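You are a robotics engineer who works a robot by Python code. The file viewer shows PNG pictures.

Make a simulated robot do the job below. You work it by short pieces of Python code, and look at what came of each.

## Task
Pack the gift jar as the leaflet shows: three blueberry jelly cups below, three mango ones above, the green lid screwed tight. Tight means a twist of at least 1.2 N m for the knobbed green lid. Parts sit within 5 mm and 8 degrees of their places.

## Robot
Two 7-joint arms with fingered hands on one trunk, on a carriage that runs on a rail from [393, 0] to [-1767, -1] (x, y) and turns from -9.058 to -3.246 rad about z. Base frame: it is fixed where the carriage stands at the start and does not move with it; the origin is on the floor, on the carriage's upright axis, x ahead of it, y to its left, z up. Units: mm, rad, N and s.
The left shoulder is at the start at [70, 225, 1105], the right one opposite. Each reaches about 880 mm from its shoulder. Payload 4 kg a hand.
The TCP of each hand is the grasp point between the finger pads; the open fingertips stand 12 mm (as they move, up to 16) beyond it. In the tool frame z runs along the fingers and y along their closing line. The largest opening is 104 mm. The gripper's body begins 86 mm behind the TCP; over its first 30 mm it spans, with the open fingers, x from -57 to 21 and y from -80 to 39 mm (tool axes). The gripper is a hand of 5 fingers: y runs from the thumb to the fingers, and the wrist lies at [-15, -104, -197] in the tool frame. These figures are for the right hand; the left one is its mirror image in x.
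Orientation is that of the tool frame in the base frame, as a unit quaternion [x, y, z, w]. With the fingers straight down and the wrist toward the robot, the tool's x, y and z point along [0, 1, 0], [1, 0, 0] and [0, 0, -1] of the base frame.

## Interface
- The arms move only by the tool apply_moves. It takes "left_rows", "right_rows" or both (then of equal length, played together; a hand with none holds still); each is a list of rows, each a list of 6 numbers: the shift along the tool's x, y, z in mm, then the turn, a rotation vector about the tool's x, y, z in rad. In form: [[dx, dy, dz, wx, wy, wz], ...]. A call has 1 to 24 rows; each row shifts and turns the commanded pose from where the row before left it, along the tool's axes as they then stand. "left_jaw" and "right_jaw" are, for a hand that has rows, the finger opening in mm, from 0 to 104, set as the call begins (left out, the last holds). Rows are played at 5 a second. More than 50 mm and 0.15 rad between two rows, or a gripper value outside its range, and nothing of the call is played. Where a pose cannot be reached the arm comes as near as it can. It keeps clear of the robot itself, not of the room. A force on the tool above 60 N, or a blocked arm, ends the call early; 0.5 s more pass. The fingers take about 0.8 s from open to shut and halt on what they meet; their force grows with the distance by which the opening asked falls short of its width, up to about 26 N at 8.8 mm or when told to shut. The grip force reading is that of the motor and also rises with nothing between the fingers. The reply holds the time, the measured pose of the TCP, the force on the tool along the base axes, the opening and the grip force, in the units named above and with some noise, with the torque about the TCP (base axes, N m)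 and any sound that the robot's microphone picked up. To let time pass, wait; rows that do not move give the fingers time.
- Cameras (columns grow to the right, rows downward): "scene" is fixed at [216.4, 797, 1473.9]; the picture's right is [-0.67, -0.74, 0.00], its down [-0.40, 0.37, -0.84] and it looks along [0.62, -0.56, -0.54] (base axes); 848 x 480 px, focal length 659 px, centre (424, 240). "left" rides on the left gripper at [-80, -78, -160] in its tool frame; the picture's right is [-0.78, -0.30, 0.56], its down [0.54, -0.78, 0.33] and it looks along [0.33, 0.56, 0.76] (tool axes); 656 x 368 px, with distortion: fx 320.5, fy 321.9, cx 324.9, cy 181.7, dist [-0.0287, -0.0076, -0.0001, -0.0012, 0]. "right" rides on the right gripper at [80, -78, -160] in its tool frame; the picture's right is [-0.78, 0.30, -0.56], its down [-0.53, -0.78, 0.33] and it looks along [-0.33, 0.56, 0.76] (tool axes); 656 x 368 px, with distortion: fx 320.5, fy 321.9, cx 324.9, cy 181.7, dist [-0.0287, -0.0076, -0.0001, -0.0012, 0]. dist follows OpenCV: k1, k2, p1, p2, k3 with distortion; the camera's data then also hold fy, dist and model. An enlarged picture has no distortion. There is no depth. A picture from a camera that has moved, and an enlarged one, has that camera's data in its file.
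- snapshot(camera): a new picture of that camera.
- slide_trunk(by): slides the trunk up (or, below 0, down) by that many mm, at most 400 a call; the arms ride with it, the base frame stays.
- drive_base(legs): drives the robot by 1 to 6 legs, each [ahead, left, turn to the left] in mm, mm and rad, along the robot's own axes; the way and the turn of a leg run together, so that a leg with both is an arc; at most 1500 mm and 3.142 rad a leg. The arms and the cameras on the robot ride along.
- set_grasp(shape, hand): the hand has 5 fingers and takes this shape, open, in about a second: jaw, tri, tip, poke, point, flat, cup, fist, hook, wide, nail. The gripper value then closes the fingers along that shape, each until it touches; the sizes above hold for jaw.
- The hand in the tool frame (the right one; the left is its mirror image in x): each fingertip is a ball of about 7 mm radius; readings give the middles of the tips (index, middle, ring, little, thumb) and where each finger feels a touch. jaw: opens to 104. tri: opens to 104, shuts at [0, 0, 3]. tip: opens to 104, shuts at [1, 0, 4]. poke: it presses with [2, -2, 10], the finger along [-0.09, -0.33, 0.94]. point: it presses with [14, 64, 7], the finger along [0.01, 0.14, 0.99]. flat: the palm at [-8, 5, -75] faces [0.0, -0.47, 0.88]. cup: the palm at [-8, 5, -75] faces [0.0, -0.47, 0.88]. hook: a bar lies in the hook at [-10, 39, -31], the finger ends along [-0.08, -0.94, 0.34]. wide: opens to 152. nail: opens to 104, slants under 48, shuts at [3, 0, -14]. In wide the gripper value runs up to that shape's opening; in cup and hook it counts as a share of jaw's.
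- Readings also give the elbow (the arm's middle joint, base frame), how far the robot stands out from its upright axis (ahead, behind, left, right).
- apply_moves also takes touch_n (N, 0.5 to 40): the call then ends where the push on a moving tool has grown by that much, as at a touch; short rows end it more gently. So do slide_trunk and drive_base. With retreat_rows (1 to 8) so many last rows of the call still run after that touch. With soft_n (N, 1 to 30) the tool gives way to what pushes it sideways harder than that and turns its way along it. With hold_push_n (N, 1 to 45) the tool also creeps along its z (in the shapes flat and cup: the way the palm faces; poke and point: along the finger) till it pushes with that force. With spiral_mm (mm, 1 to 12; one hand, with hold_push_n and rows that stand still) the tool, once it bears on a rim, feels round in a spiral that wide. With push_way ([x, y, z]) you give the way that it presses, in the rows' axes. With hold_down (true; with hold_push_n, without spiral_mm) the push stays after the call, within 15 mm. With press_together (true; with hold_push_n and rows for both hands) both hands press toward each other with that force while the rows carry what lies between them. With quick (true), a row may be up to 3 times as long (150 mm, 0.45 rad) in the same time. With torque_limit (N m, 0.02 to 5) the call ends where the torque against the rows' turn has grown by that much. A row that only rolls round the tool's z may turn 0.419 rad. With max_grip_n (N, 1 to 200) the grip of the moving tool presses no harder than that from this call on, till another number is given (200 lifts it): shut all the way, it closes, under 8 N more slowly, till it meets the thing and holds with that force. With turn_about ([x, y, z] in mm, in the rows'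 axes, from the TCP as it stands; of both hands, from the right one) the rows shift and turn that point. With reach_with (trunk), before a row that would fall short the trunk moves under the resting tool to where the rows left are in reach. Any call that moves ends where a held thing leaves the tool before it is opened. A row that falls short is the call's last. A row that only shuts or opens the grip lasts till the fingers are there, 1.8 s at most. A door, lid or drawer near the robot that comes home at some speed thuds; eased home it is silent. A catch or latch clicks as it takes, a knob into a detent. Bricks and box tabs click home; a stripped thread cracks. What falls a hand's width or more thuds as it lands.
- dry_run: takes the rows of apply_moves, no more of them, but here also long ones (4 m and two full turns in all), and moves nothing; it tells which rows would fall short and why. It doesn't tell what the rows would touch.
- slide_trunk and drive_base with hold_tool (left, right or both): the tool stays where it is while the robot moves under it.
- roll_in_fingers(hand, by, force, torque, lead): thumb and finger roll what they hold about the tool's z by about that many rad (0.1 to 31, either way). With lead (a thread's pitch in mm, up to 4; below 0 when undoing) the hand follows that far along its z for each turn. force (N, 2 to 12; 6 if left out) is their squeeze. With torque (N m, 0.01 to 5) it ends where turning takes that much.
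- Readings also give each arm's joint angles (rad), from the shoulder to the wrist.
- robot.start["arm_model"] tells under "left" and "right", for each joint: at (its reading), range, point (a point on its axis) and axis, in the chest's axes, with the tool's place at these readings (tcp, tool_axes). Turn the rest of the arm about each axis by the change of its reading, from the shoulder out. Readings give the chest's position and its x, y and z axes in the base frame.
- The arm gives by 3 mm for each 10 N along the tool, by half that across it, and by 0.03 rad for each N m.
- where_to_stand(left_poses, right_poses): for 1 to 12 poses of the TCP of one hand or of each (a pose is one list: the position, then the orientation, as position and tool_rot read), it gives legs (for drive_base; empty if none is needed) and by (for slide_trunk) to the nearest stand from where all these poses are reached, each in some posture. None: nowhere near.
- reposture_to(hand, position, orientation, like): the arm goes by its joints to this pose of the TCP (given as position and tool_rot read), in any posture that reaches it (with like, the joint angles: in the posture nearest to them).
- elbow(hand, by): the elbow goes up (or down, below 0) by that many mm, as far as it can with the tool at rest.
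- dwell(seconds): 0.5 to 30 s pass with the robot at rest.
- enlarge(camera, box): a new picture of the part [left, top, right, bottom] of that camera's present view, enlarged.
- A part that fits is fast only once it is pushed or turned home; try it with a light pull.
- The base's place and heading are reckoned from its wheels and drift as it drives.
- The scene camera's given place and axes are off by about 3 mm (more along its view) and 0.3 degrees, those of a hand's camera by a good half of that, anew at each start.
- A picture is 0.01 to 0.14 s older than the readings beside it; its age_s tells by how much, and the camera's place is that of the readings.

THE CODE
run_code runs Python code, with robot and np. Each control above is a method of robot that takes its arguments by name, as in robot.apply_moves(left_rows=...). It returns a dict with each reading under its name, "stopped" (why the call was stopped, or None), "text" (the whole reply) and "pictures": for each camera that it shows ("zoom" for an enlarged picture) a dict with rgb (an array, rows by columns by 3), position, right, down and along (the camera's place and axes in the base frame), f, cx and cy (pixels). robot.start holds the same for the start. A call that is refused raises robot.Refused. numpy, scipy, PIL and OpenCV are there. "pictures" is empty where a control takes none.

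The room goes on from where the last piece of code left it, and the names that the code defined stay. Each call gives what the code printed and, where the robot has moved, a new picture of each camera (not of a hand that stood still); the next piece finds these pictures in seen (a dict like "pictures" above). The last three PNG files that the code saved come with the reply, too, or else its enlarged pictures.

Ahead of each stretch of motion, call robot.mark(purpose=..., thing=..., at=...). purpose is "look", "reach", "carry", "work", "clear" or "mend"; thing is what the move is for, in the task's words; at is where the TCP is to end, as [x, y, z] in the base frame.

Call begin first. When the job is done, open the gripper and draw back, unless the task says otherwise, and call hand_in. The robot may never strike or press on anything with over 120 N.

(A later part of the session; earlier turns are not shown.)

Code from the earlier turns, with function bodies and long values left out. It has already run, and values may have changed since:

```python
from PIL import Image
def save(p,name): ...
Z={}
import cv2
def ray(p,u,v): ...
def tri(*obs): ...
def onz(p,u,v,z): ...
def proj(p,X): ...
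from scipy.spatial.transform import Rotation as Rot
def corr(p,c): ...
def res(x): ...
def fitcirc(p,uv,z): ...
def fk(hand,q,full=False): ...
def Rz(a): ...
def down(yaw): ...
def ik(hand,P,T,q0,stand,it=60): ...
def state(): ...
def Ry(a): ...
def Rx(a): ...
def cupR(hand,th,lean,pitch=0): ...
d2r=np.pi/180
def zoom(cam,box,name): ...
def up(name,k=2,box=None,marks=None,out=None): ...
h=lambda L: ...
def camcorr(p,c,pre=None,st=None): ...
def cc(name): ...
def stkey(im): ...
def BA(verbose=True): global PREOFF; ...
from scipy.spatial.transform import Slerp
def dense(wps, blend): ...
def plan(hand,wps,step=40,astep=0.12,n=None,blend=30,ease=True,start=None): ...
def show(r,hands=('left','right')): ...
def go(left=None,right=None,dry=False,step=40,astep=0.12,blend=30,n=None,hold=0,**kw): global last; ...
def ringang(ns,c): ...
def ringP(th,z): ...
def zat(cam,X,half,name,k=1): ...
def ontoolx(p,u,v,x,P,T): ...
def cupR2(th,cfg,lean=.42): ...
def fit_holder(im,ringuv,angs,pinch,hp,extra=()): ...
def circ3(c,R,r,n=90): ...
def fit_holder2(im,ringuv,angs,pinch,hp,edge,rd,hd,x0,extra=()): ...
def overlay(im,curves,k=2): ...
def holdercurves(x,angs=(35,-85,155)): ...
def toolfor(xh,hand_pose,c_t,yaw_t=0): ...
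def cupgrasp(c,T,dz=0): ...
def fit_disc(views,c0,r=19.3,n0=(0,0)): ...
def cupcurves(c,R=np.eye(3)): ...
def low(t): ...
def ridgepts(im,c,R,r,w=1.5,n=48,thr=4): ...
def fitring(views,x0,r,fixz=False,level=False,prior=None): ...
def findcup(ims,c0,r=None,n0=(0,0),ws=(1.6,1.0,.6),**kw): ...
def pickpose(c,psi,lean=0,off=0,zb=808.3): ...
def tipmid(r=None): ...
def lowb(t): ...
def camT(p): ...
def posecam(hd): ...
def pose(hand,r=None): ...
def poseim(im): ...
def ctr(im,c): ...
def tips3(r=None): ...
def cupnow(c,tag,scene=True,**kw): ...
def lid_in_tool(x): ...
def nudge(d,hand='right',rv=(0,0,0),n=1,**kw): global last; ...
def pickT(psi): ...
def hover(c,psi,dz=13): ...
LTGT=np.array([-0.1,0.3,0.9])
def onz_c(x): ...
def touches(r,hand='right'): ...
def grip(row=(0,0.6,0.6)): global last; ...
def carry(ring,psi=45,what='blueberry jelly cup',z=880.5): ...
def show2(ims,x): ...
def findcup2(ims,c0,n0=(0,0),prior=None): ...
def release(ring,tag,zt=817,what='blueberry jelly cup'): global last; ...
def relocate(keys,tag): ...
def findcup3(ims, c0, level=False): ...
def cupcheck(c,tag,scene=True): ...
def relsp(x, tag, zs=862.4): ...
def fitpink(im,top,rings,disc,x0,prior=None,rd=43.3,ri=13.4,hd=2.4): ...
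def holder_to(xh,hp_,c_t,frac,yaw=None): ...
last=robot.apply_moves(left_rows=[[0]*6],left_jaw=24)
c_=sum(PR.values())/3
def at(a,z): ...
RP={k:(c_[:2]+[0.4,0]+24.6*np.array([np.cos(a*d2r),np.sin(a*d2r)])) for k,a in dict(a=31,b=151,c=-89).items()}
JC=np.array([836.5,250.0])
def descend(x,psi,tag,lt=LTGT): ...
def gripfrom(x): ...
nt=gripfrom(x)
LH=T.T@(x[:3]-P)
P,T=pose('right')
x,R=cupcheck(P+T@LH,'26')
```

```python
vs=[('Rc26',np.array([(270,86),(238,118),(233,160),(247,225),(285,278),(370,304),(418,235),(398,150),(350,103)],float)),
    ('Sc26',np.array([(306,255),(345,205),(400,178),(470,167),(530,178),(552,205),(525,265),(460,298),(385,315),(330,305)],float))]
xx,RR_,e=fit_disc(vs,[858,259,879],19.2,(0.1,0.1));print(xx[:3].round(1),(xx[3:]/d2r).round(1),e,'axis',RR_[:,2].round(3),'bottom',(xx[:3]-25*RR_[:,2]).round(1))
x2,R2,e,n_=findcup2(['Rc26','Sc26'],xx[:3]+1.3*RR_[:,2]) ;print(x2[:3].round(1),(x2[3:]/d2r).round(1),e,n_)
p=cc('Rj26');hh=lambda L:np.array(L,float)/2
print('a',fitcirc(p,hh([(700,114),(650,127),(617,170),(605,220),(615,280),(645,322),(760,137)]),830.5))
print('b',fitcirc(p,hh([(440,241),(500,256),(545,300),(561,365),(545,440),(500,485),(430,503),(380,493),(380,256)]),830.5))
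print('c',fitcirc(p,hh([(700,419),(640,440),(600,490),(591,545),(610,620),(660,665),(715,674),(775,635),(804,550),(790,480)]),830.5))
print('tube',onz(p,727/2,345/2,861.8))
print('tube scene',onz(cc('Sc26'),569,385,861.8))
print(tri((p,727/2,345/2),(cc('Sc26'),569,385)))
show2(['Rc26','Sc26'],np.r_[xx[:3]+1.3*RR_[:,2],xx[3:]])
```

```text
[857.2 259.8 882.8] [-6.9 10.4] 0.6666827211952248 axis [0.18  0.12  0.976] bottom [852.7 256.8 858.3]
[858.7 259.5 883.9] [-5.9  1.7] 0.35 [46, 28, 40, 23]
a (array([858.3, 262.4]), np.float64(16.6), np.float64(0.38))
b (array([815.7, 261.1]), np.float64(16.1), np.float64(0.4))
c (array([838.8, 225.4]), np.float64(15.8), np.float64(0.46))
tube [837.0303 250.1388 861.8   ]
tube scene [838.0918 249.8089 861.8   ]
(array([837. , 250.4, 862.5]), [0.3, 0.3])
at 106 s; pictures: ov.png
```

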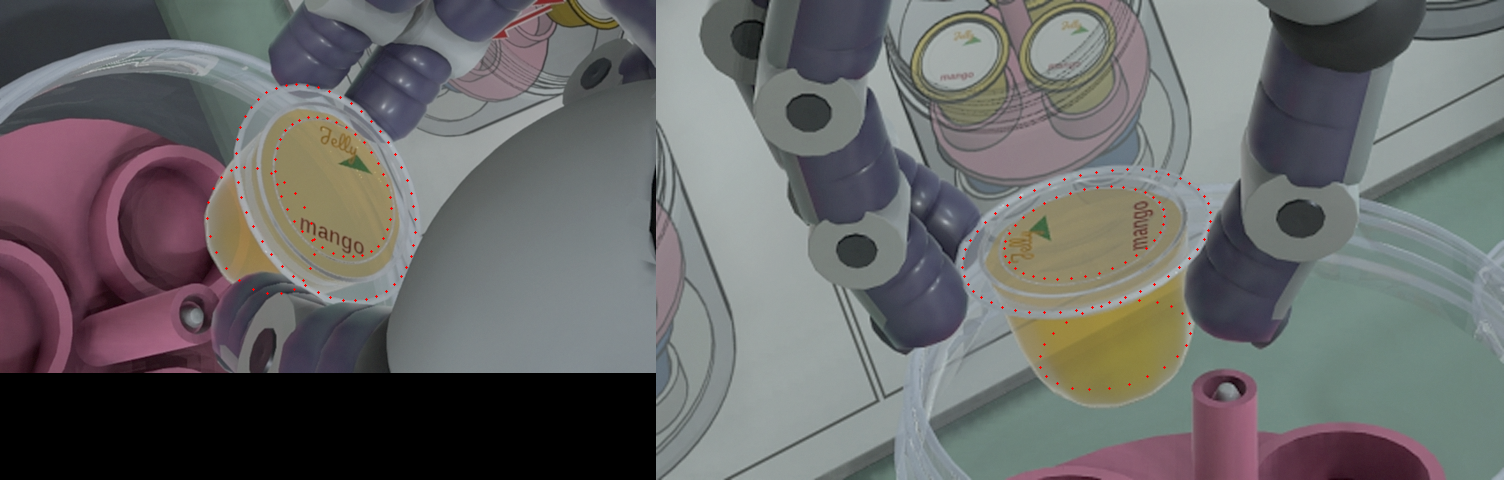

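```python
P,T=pose('right');c0=xx[:3];ax=RR_[:,2]
rv=np.cross(ax,[0,0,1]);rv*=np.arcsin(np.linalg.norm(rv))/np.linalg.norm(rv)*0.95
Rr=Rot.from_rotvec(rv).as_matrix();ct=np.array([858.2,262.4,884.0])
Pn=ct+Rr@(P-c0);print(Pn.round(1),(Pn-P).round(1),rv.round(3))
robot.mark(purpose='carry',thing='mango jelly cup',at=Pn.round(1).tolist())
go(right=[(Pn,Rr@T)],n=4)
zat('right',ct,90,'Rc27');zat('scene',ct-[0,0,6],40,'Sc27');print(tips3().round(1))
x2,R2,e,n_=findcup2(['Rc27','Sc27'],ct+[0,0,1.3]) ;print(x2[:3].round(1),(x2[3:]/d2r).round(1),e,n_)
show2(['Rc27','Sc27'],x2)
```

```text
[860.5 263.5 880.8] [1.6 3.  1.7] [ 0.115 -0.172  0.   ]
t 107.5 stopped None
right pos [858.8, 264.4, 881.4] F [0.8, -0.6, -0.4] M [-0.02, 0.01, 0.03] gap 30.5 grip 0.5 q [1.712, 0.103, -1.874, 1.634, -2.361, 0.977, -1.716] tips [8.1, 21.7, 4.2] [0.0, -23.9, 3.3]
  > right_touch: [-, [-7.9, 16.9, 3.7], -, -, [-0.2, -16.4, -1.4]]
  > right joints allow a turn about the tool's z of: [1.745, -0.524]
right miss [-1.2  1.2  1. ] [-0.003  0.001  0.001]
[[870.9 285.1 882.4]
 [883.2 272.5 883.1]
 [842.1 250.  873.2]]
[858.1 263.2 885.7] [-2.3  1.6] 0.24 [39, 43, 41, 29]
at 108 s; pictures: scene, right, Rc27.png, Sc27.png, ov.png
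```

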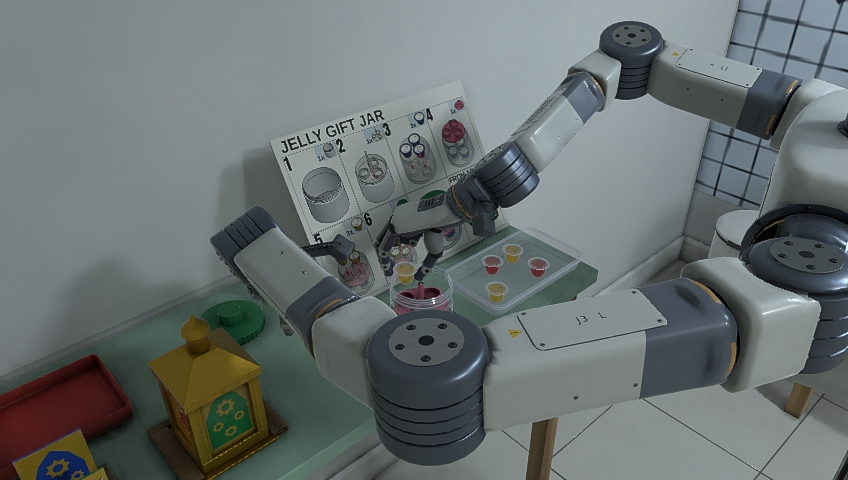

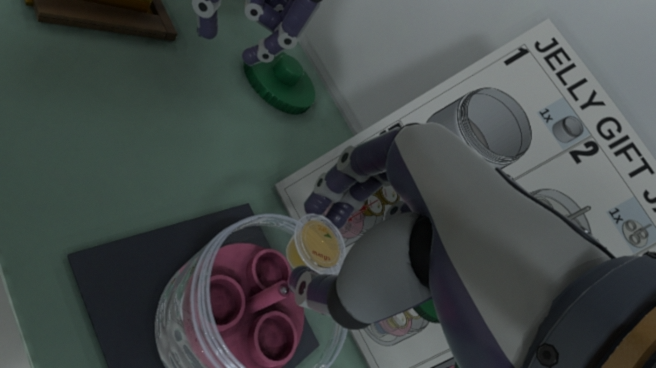

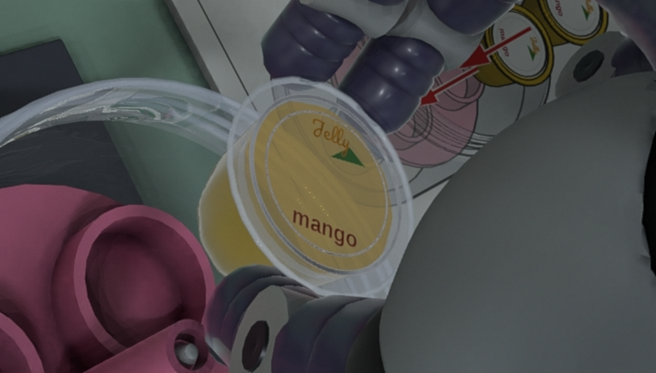

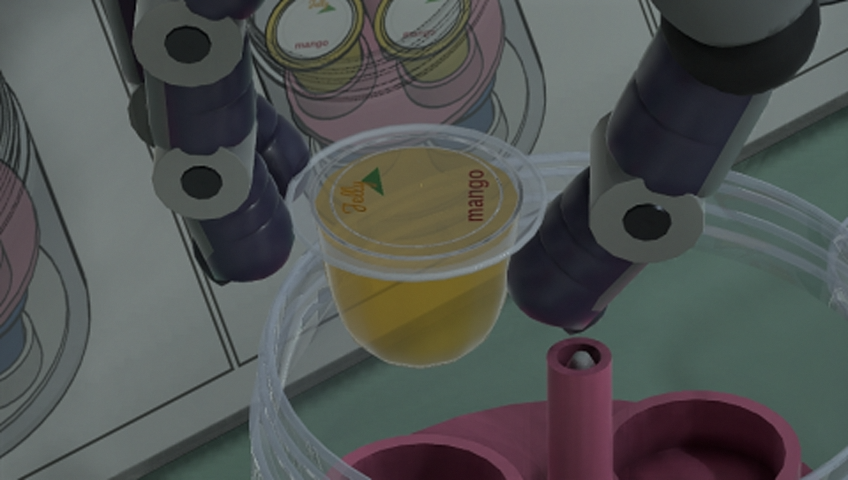

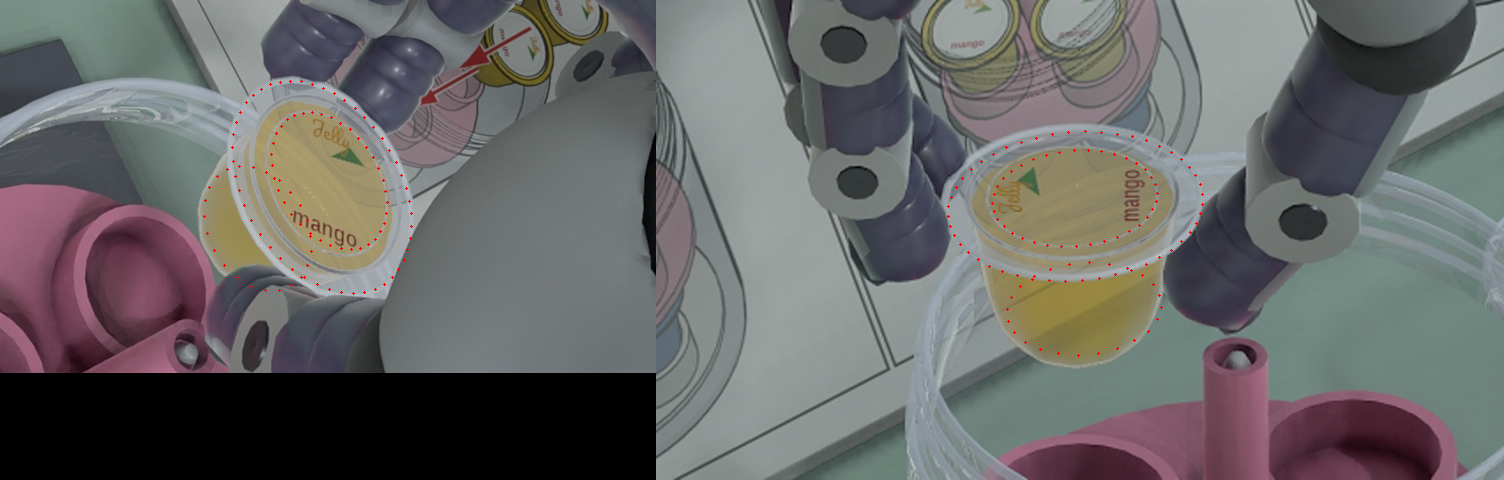

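```python
def release2(ring,tag,zt=848,jaw=56):
    global last
    robot.mark(purpose='clear',thing='mango jelly cup',at=pose('right')[0].round(1).tolist())
    last=robot.apply_moves(right_rows=[[0]*6],right_jaw=jaw);show(last,['right'])
    zat('right',[*JC,zt],120,'Rj'+tag,2);zat('scene',[*JC,zt],45,'Sj'+tag)
    x,R,e,n_=findcup2(['Rj'+tag,'Sj'+tag],[*ring,zt]);print('seated',x[:3].round(1),(x[3:]/d2r).round(1),e,n_);return x
RP['a']=np.array([858.2,262.6]);RP['b']=np.array([815.4,261.6]);RP['c']=np.array([838.0,225.6])
xs=release2(RP['a'],'28')
```

```text
t 108.7 stopped None
right pos [858.3, 264.5, 881.5] F [0.6, 0.2, -0.6] M [-0.02, 0.01, -0.02] gap 54.9 grip 0.1 q [1.712, 0.103, -1.874, 1.634, -2.361, 0.979, -1.716] tips [8.8, 35.8, 4.3] [-0.1, -35.8, 3.1]
  > left_mean force: [-0.36, 0.06, -0.22]
  > right_mean force: [-0.07, -0.1, -0.02]
  > right joints allow a turn about the tool's z of: [1.745, -0.524]
seated [855.3 262.2 848. ] [-3.3 -9.3] 0.44 [21, 11, 19, 13]
at 109 s; pictures: scene, right, Rj28.png, Sj28.png
```

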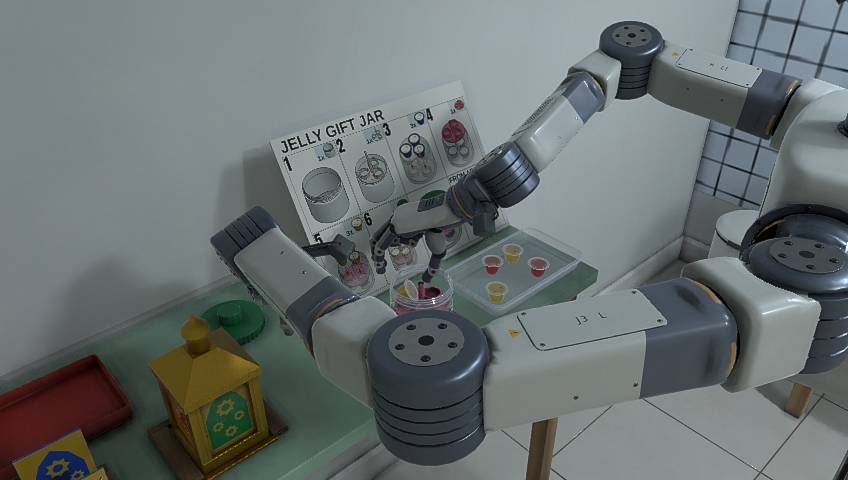

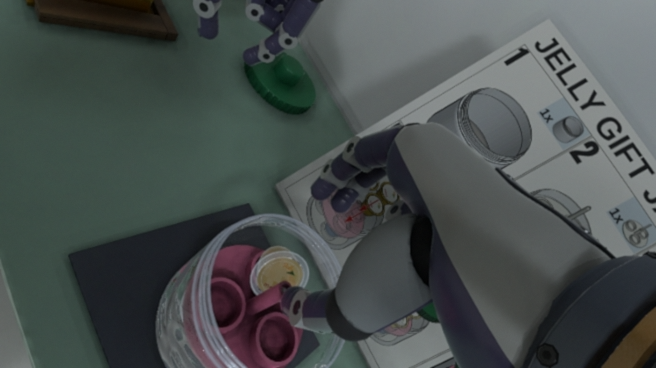

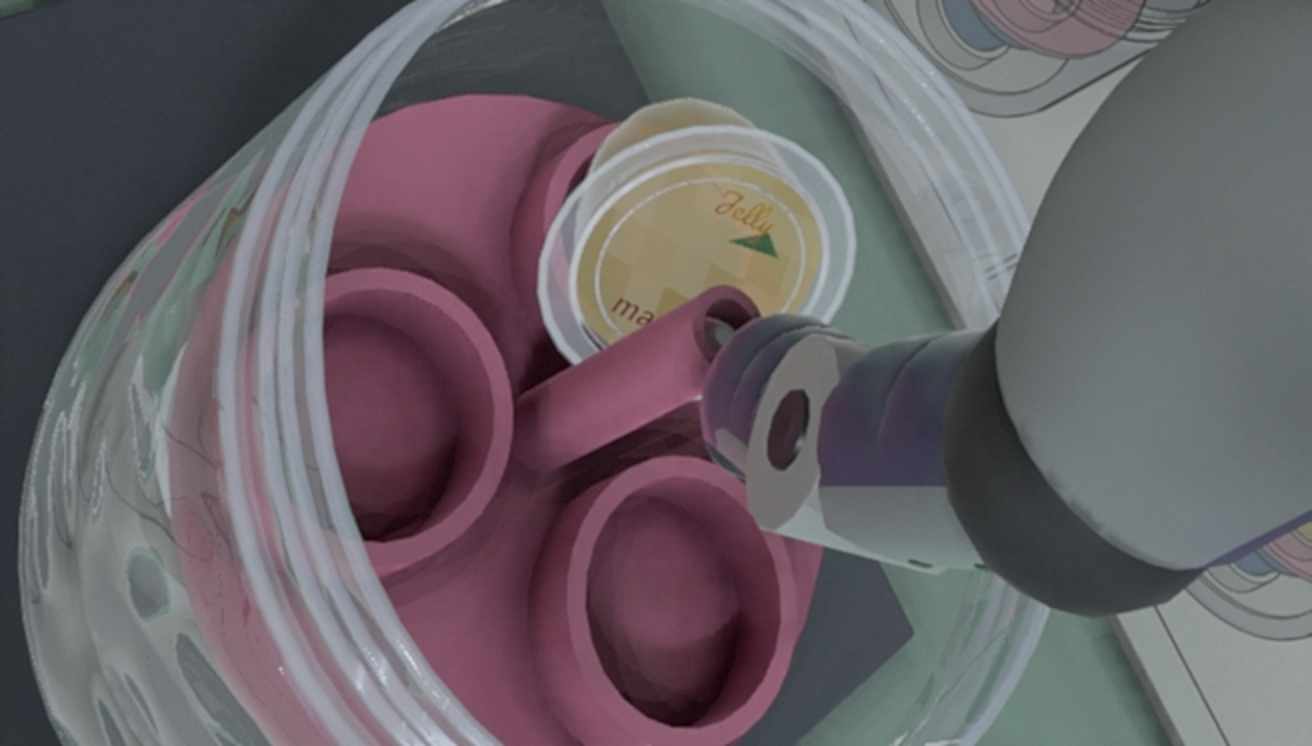

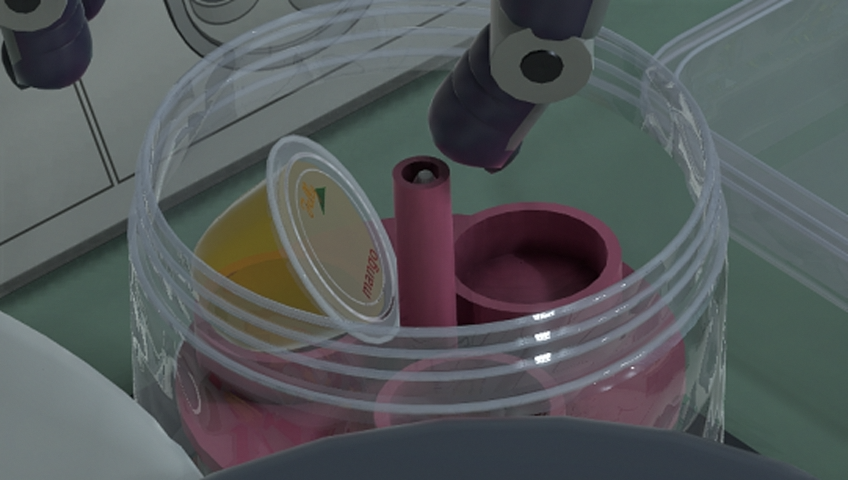

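```python
vs=[('Rj28',np.array([(540,280),(555,215),(600,165),(660,135),(720,126),(790,143),(840,190),(856,245),(838,308),(568,355)],float)/2),
    ('Sj28',np.array([(290,137),(270,155),(268,195),(280,245),(310,295),(345,327),(380,341),(398,325),(390,240),(360,190),(325,153)],float))]
xx,RR_,e=fit_disc(vs,[850,258,846],19.2,(0.5,-0.8));ax=RR_[:,2]
print(xx[:3].round(1),(xx[3:]/d2r).round(1),e,'axis',ax.round(3),'tilt',np.degrees(np.arccos(ax[2])),'az',np.degrees(np.arctan2(-ax[1],-ax[0])),'bottom',(xx[:3]-25*ax).round(1))
C=circ3(xx[:3],RR_,19.2,360);print('top',C[C[:,2].argmax()].round(1),'low',C[C[:,2].argmin()].round(1))
zat('scene',[853,260,843],24,'Sk28');zat('right',[853,260,843],56,'Rk28',2);zat('left',[850,255,830],70,'Lk28',2)
```

```text
[851.1 257.3 843.6] [ 37.2 -39.5] 0.9230165543631674 axis [-0.59  -0.556  0.585] tilt 54.212957306701725 az 43.30356425796224 bottom [865.9 271.2 829. ]
top [859.3 264.9 859.2] low [842.9 249.6 828.1]
at 109 s; pictures: Sk28.png, Rk28.png, Lk28.png
```

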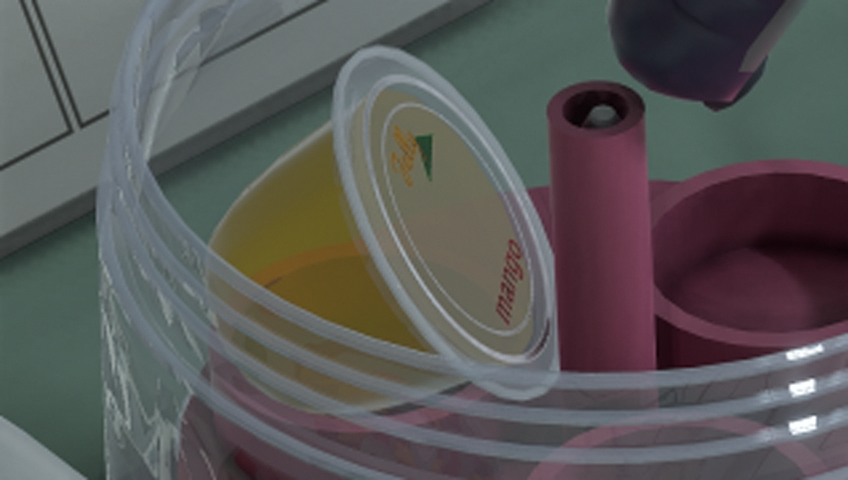

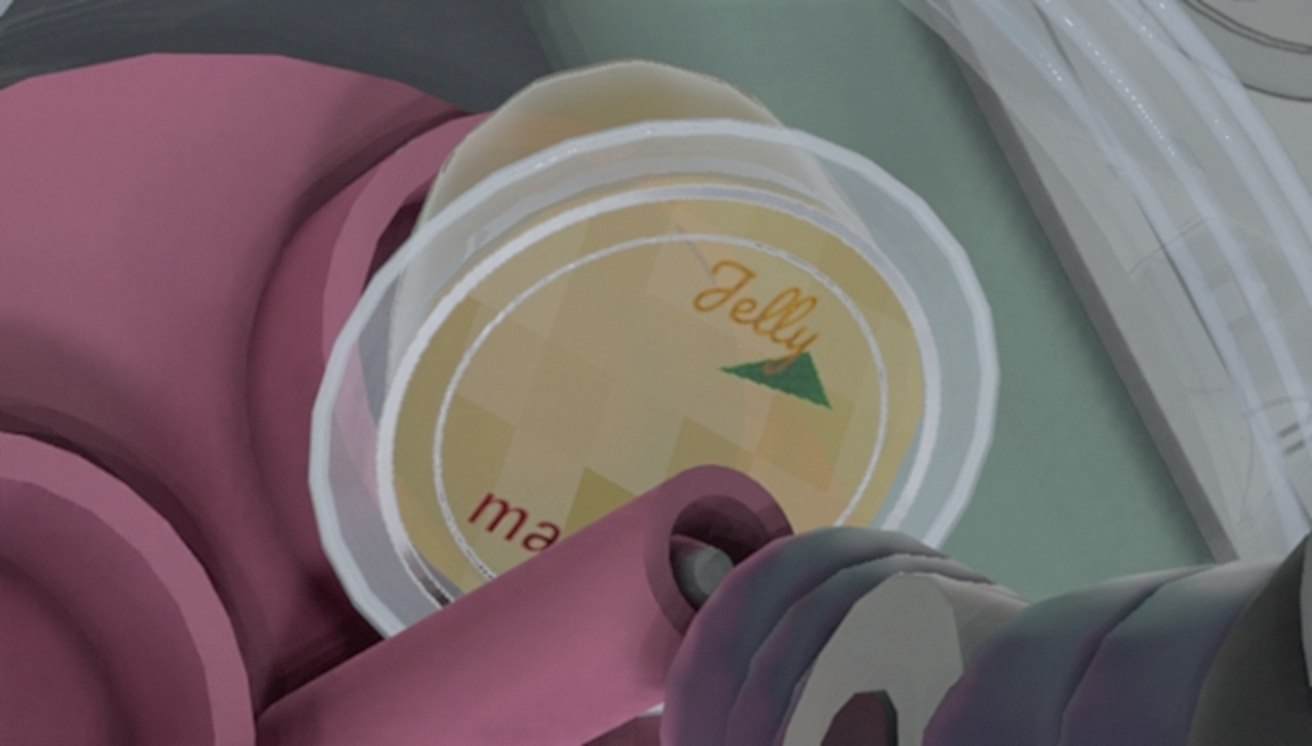

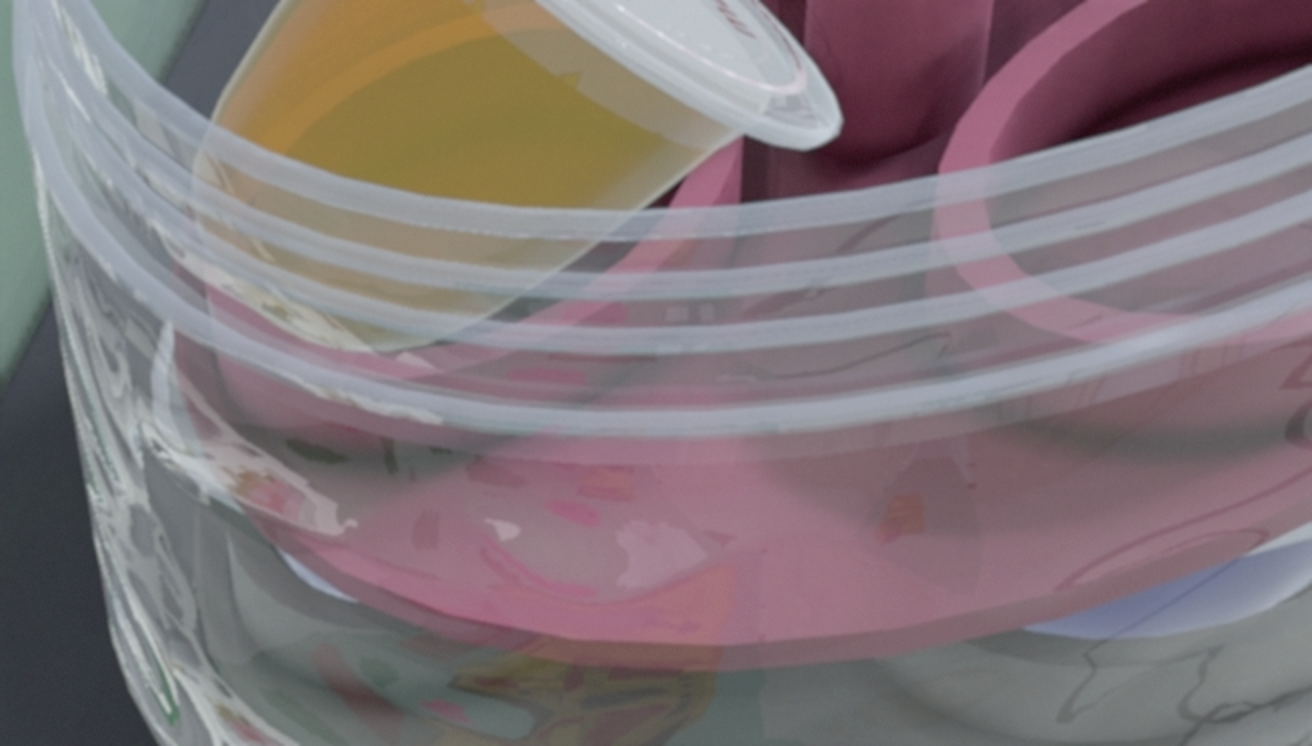

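```python
tp=tips3();print(tp.round(1));P,T=pose('right');print(P,pose('right',last)[0])
th=tp[2];out=[]
for im in ['Sj28','Rj28']:
    p=cc(im);a=np.ascontiguousarray(np.clip((Z[im]['rgb']/255)**.7*280,0,255).astype(np.uint8));u,v=proj(p,th)[0];rr=7*p['f']/np.linalg.norm(th-p['position'])
    cv2.circle(a,(int(u),int(v)),int(rr),(255,0,0),1);out.append(cv2.copyMakeBorder(a,0,480-a.shape[0],0,0,cv2.BORDER_CONSTANT))
Image.fromarray(np.hstack(out)).save('ov.png')
```

```text
[[880.5 294.7 885.4]
 [891.4 282.2 886.1]
 [832.9 242.5 870.8]]
[858.7805 264.7661 881.8352] [858.3 264.5 881.5]
at 109 s; pictures: ov.png
```

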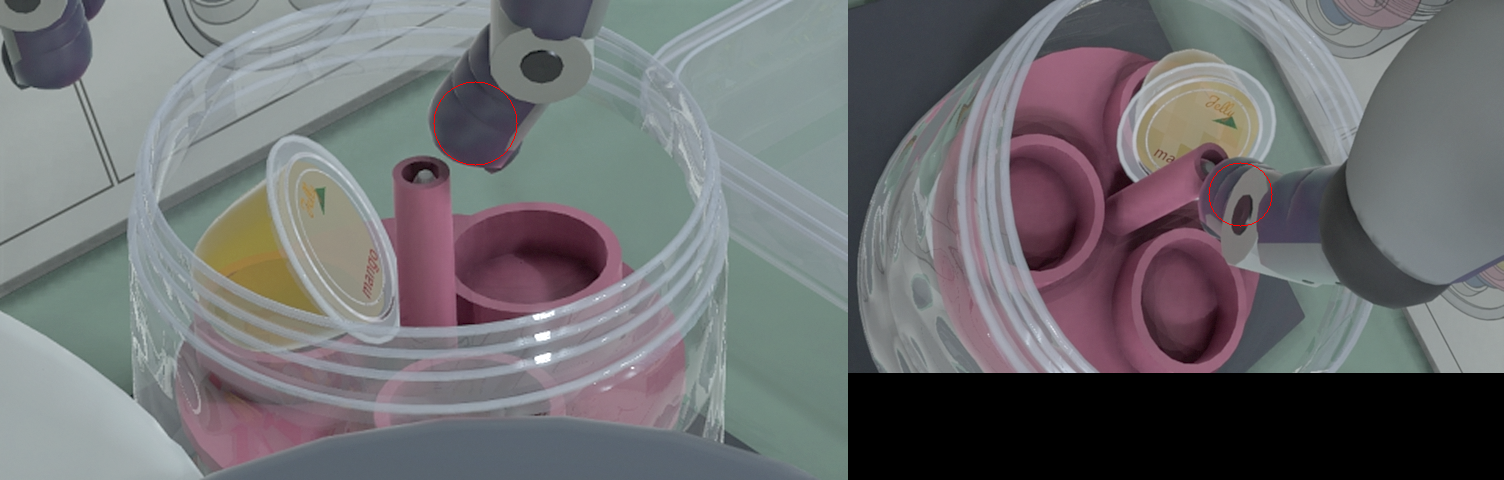

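```python
TH=np.array(last['right_fingertips'][4]);az=43*d2r;er=np.array([np.cos(az),np.sin(az),0]);O=np.array([858.0,262.9,0])
Tl=pickT(42);P,T=pose('right')
Tm=Slerp([0,1],Rot.from_matrix([T,Tl]))(.45).as_matrix()
def thw(r,z,T=Tl): return (O+er*r+[0,0,z]-T@TH,T)
W=[thw(-22,874,Tm),thw(-9.5,873),thw(-8,863.5)]
robot.mark(purpose='mend',thing='mango jelly cup',at=W[-1][0].round(1).tolist())
go(right=W,n=7,blend=5)
def look(tag):
    tp=tips3();th=tp[2];print('thumb r,lat,z',((th-O)@er).round(1),((th-O)@[-er[1],er[0],0]).round(1),th[2].round(1))
    zat('scene',[850,258,853],32,'Sk'+tag);zat('right',[850,258,850],80,'Rk'+tag,2)
look('29')
```

```text
t 110.6 stopped None
right pos [877.2, 281.9, 866.8] F [1.2, -0.6, 0.0] M [0.0, 0.01, -0.02] gap 55.2 grip 0.1 q [1.702, 0.007, -1.862, 1.344, -1.958, 0.901, -2.087] tips [8.8, 35.8, 4.3] [-0.1, -35.8, 3.1]
  > right joints allow a turn about the tool's z of: [1.047, -0.524]
right miss [-1.4 -0.3  0.1] [0.002 0.003 0.002]
thumb r,lat,z -9.2 0.6 863.7
at 111 s; pictures: scene, right, Sk29.png, Rk29.png
```

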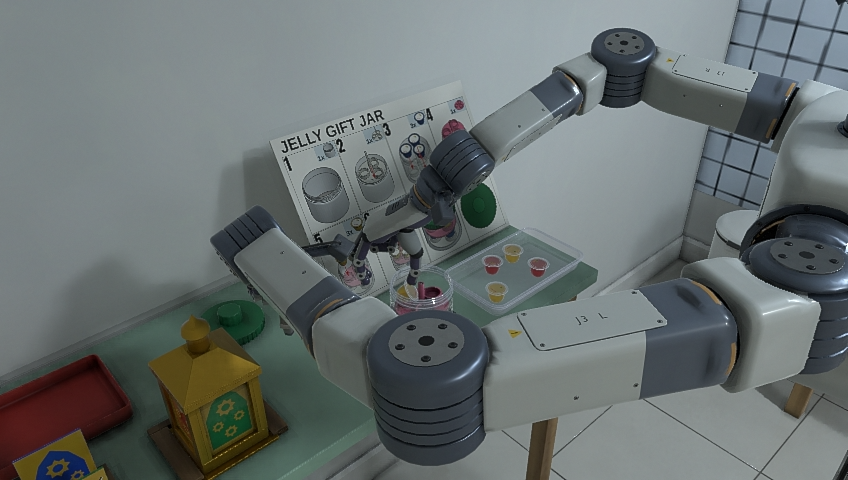

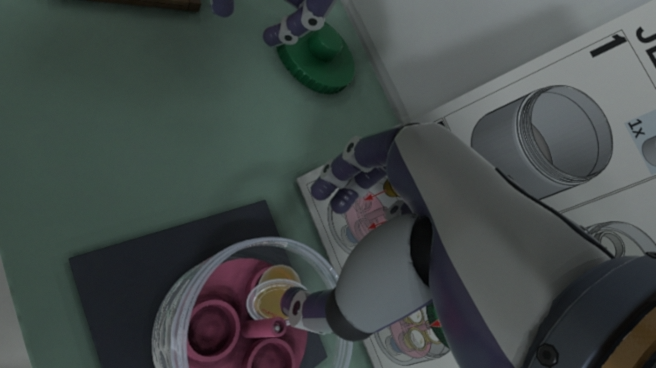

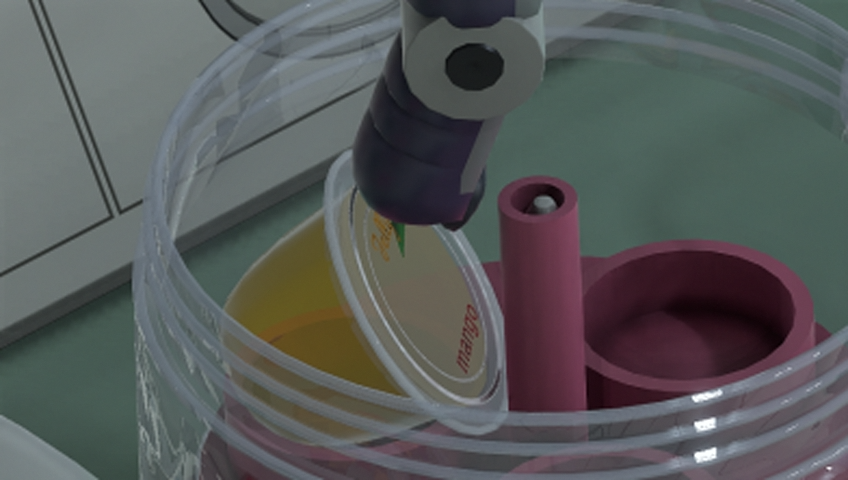

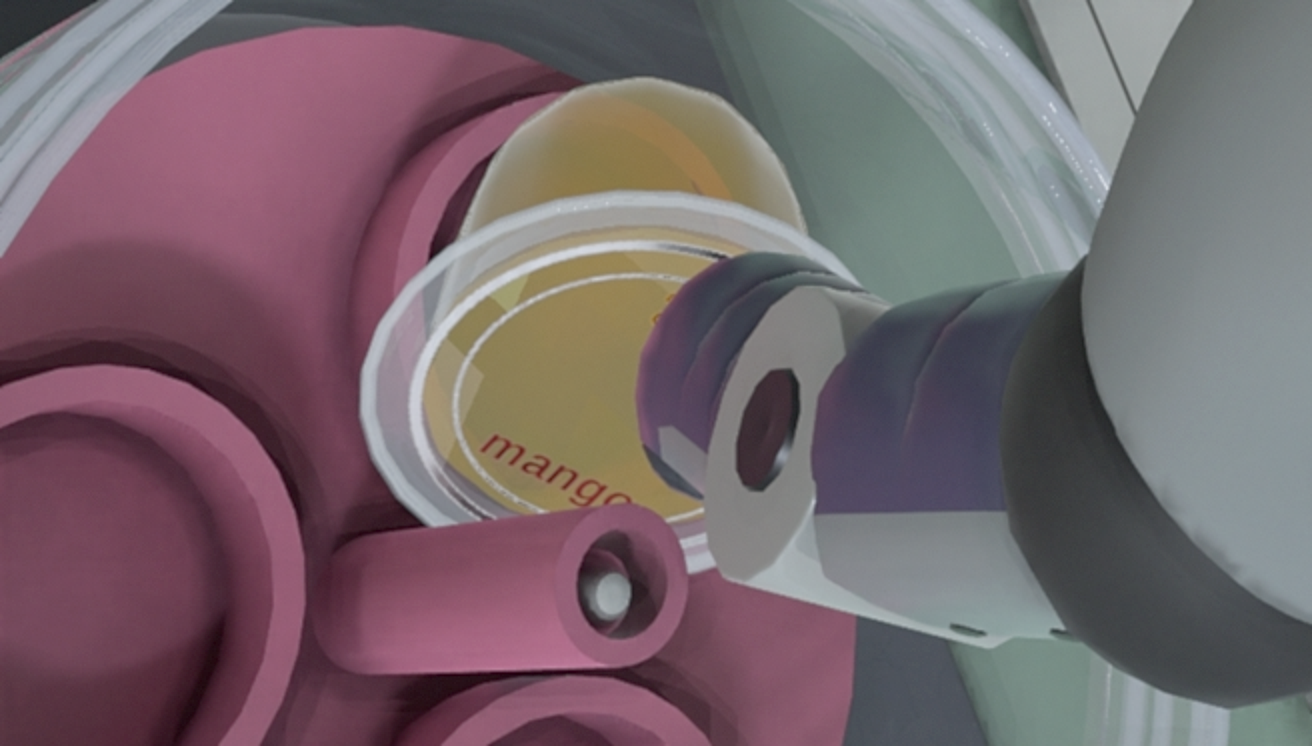

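```python
W=[thw(-6.5,861.3),thw(3,860.6),thw(8.5,859.3)]
robot.mark(purpose='mend',thing='mango jelly cup',at=W[-1][0].round(1).tolist())
go(right=W,n=7,blend=2,touch_n=4)
look('30')
```

```text
t 113.0 stopped stopped in row 7 (right hand): the force on the tool changed by as much as was asked; the commanded pose now lies on the row's line, as far along as the tool got
right pos [890.9, 293.7, 863.2] F [-0.6, -0.2, 1.9] M [-0.07, 0.06, -0.03] gap 55.7 grip 0.0 q [1.628, -0.024, -1.796, 1.239, -1.981, 0.923, -2.175] tips [8.8, 35.8, 4.3] [-0.1, -35.8, 3.1]
  > right_touch: [-, -, -, -, [1.1, -33.8, 8.9]]
  > right joints allow a turn about the tool's z of: [1.047, -0.349]
  > stopped in row 7 (right hand): the force on the tool changed by as much as was asked; the commanded pose now lies on the row's line, as far along as the tool got
right miss [0.2 2.3 0.3] [0.001 0.005 0.001]
thumb r,lat,z 10.2 1.5 859.7
at 113 s; pictures: scene, right, Sk30.png, Rk30.png
```

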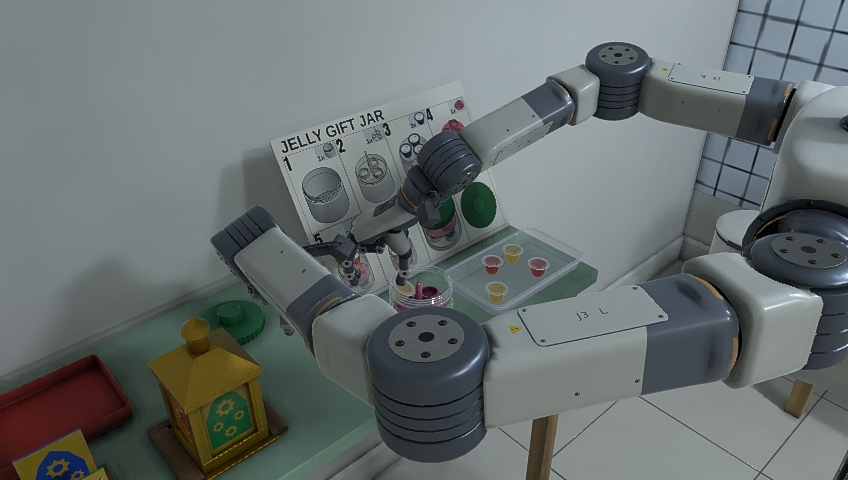

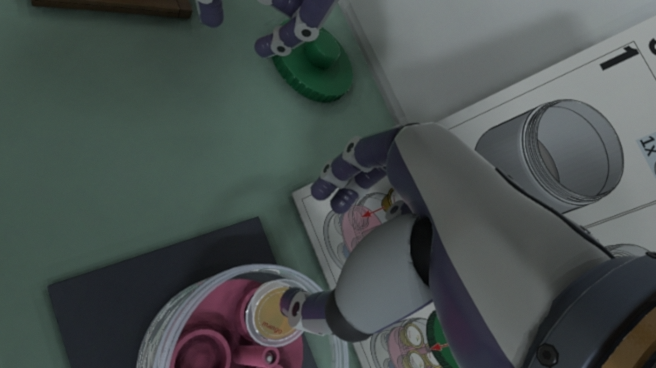

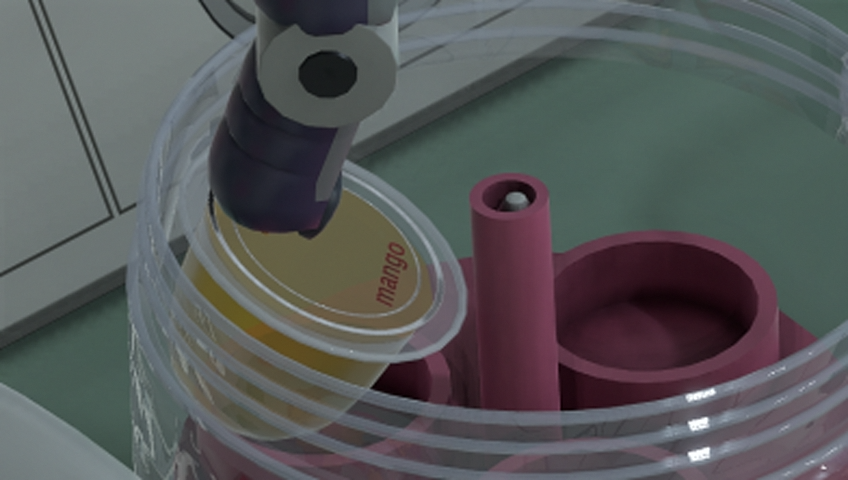

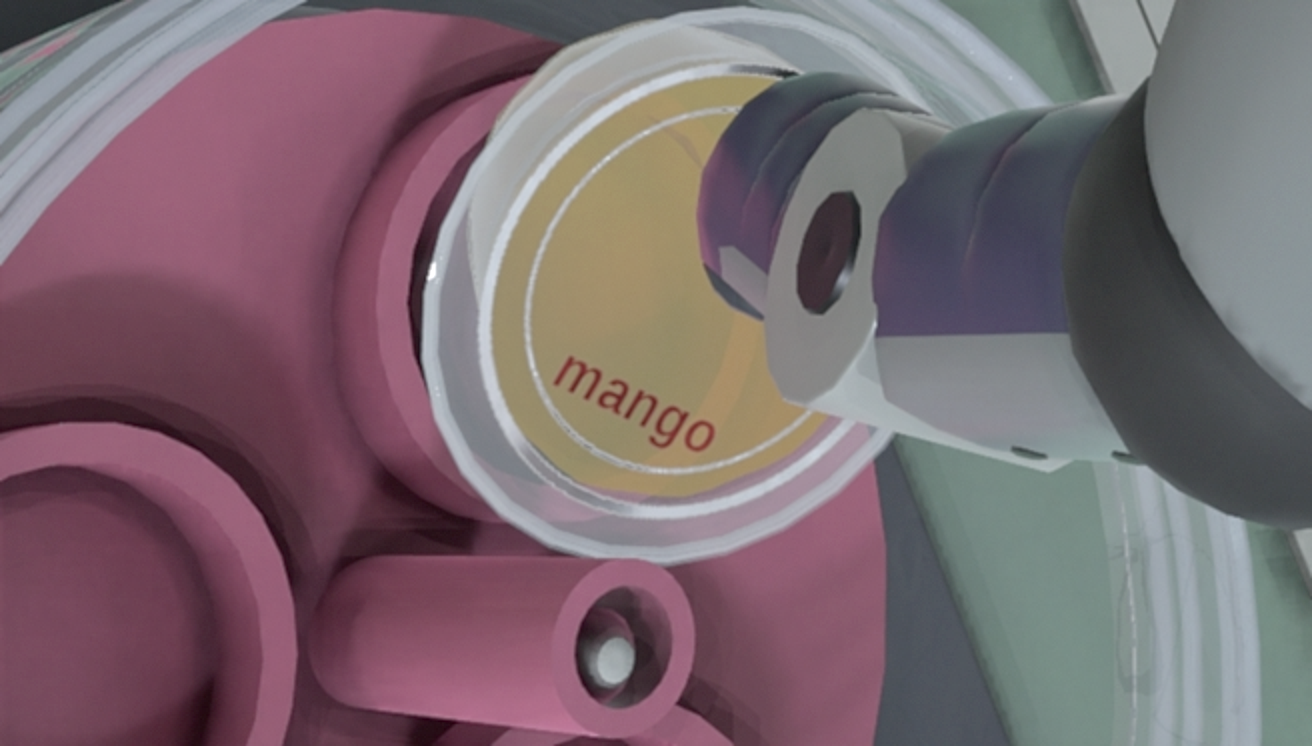

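```python
vs=[('Rk30',np.array([(422,340),(445,215),(490,135),(560,55),(640,17),(720,7),(800,25),(890,85),(880,450),(770,530),(660,560),(560,548),(470,470)],float)/2),
    ('Sk30',np.array([(185,200),(200,255),(250,310),(320,345),(390,361),(445,345),(467,300),(450,245),(400,197),(350,163)],float))]
xx,RR_,e=fit_disc(vs,[860,265,850],19.2,(0.3,-0.3));ax=RR_[:,2]
print(xx[:3].round(1),(xx[3:]/d2r).round(1),e,'axis',ax.round(3),'tilt',np.degrees(np.arccos(ax[2])),'az',np.degrees(np.arctan2(-ax[1],-ax[0])),'bottom',(xx[:3]-25*ax).round(1))
C=circ3(xx[:3],RR_,19.2,360);print('top',C[C[:,2].argmax()].round(1),'low',C[C[:,2].argmin()].round(1))
p=cc('Rk30');print('tube',tri((p,623/2,648/2),(cc('Sk30'),510,197)))
print('a',fitcirc(p,hh([(520,78),(450,118),(400,195),(378,290),(385,380),(420,455),(470,497)]),830.5))
print('c',fitcirc(cc('Sk30'),[(655,232),(720,245),(768,275),(778,310),(750,355),(670,382),(590,368),(555,345),(570,252)],830.5))
zat('left',[850,255,830],70,'Lk30',2)
```

```text
[856.4 267.7 852.7] [ 19.8 -18.5] 1.6477228990221162 axis [-0.311 -0.333  0.89 ] tilt 27.114412642951134 az 46.953779848288605 bottom [864.2 276.  830.5]
top [868.1 280.2 861.5] low [844.8 255.2 844. ]
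tube (array([838.3, 253.9, 863.7]), [0.0, 0.0])
a (array([857.6, 267.8]), np.float64(15.9), np.float64(0.24))
c (array([842.9, 225.9]), np.float64(15.1), np.float64(0.31))
at 113 s; pictures: Lk30.png
```

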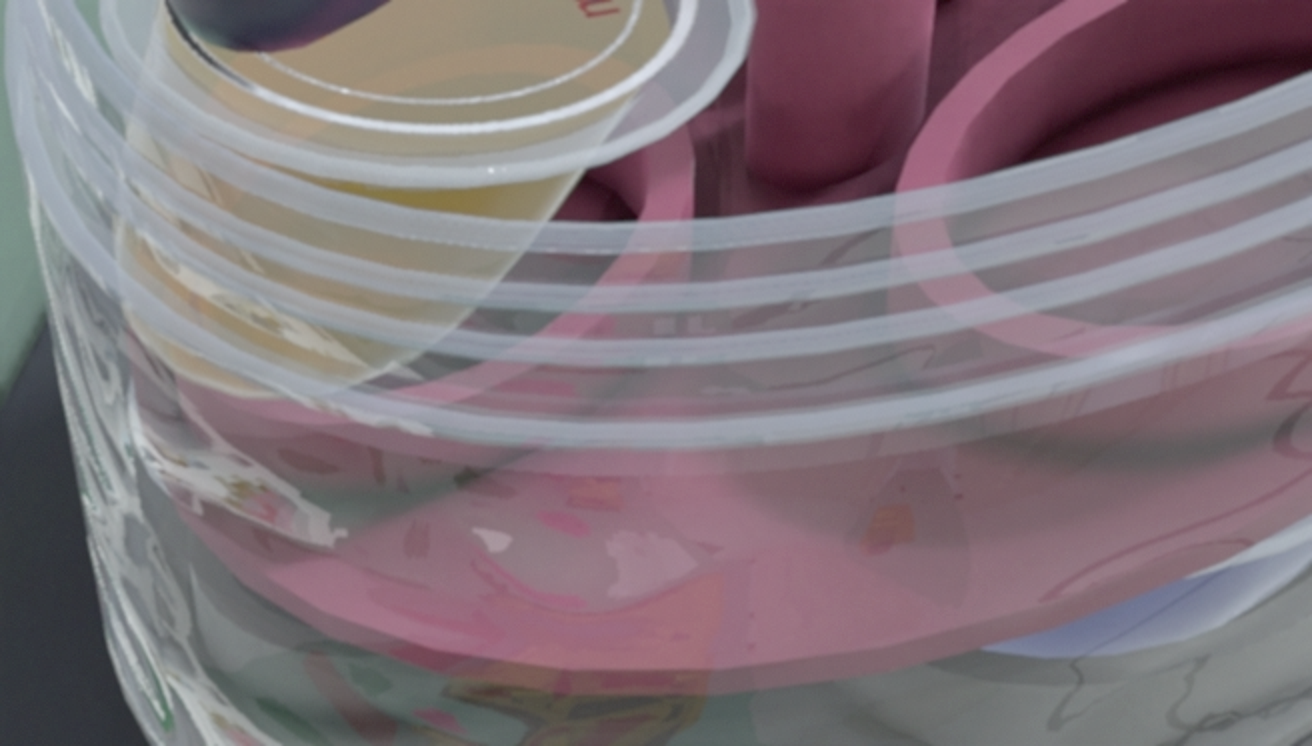

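```python
zat('scene',[860,267,845],22,'Sk31');zat('right',[858,266,850],60,'Rk31',2);zat('left',[860,266,838],50,'Lk31',2)
for n0 in [(0.3,-0.3),(0.4,-0.4)]:
  for ims in (['Rk30'],['Sk30'],['Lk30'],['Rk30','Sk30','Lk30']):
    x2,R2,e,n_=findcup2(ims,xx[:3]+1.3*ax-[0,0,1],n0=n0);print(ims,x2[:3].round(1),(x2[3:]/d2r).round(1),e,n_)
print(tips3().round(1))
```

```text
['Rk30'] [858.  266.6 849.3] [ 18.  -18.8] 0.19 [37, 34]
['Sk30'] [861.1 263.8 849.2] [ 17.2 -17. ] 0.15 [34, 28]
numpy/_core/fromnumeric.py:3860: RuntimeWarning: Mean of empty slice.
  return _methods._mean(a, axis=axis, dtype=dtype,
numpy/_core/_methods.py:144: RuntimeWarning: invalid value encountered in scalar divide
  ret = ret.dtype.type(ret / rcount)
['Lk30'] [ 802.2  406.5 1015.2] [-0.  0.] nan [0, 0]
['Rk30', 'Sk30', 'Lk30'] [856.4 267.4 853.6] [ 18.2 -17.9] 0.26 [35, 34, 34, 31, 17, 10]
['Rk30'] [857.8 266.6 849.6] [ 18.3 -19.2] 0.2 [35, 36]
['Sk30'] [861.4 263.5 848.9] [ 17.2 -17. ] 0.13 [34, 28]
['Lk30'] [ 805.9  427.2 1019.8] [ 0. -0.] nan [0, 0]
['Rk30', 'Sk30', 'Lk30'] [856.4 267.4 853.6] [ 18.2 -17.9] 0.27 [36, 34, 34, 31, 17, 10]
[[911.6 325.5 859.8]
 [922.5 312.2 859.9]
 [864.4 270.9 859.7]]
at 113 s; pictures: Sk31.png, Rk31.png, Lk31.png
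```

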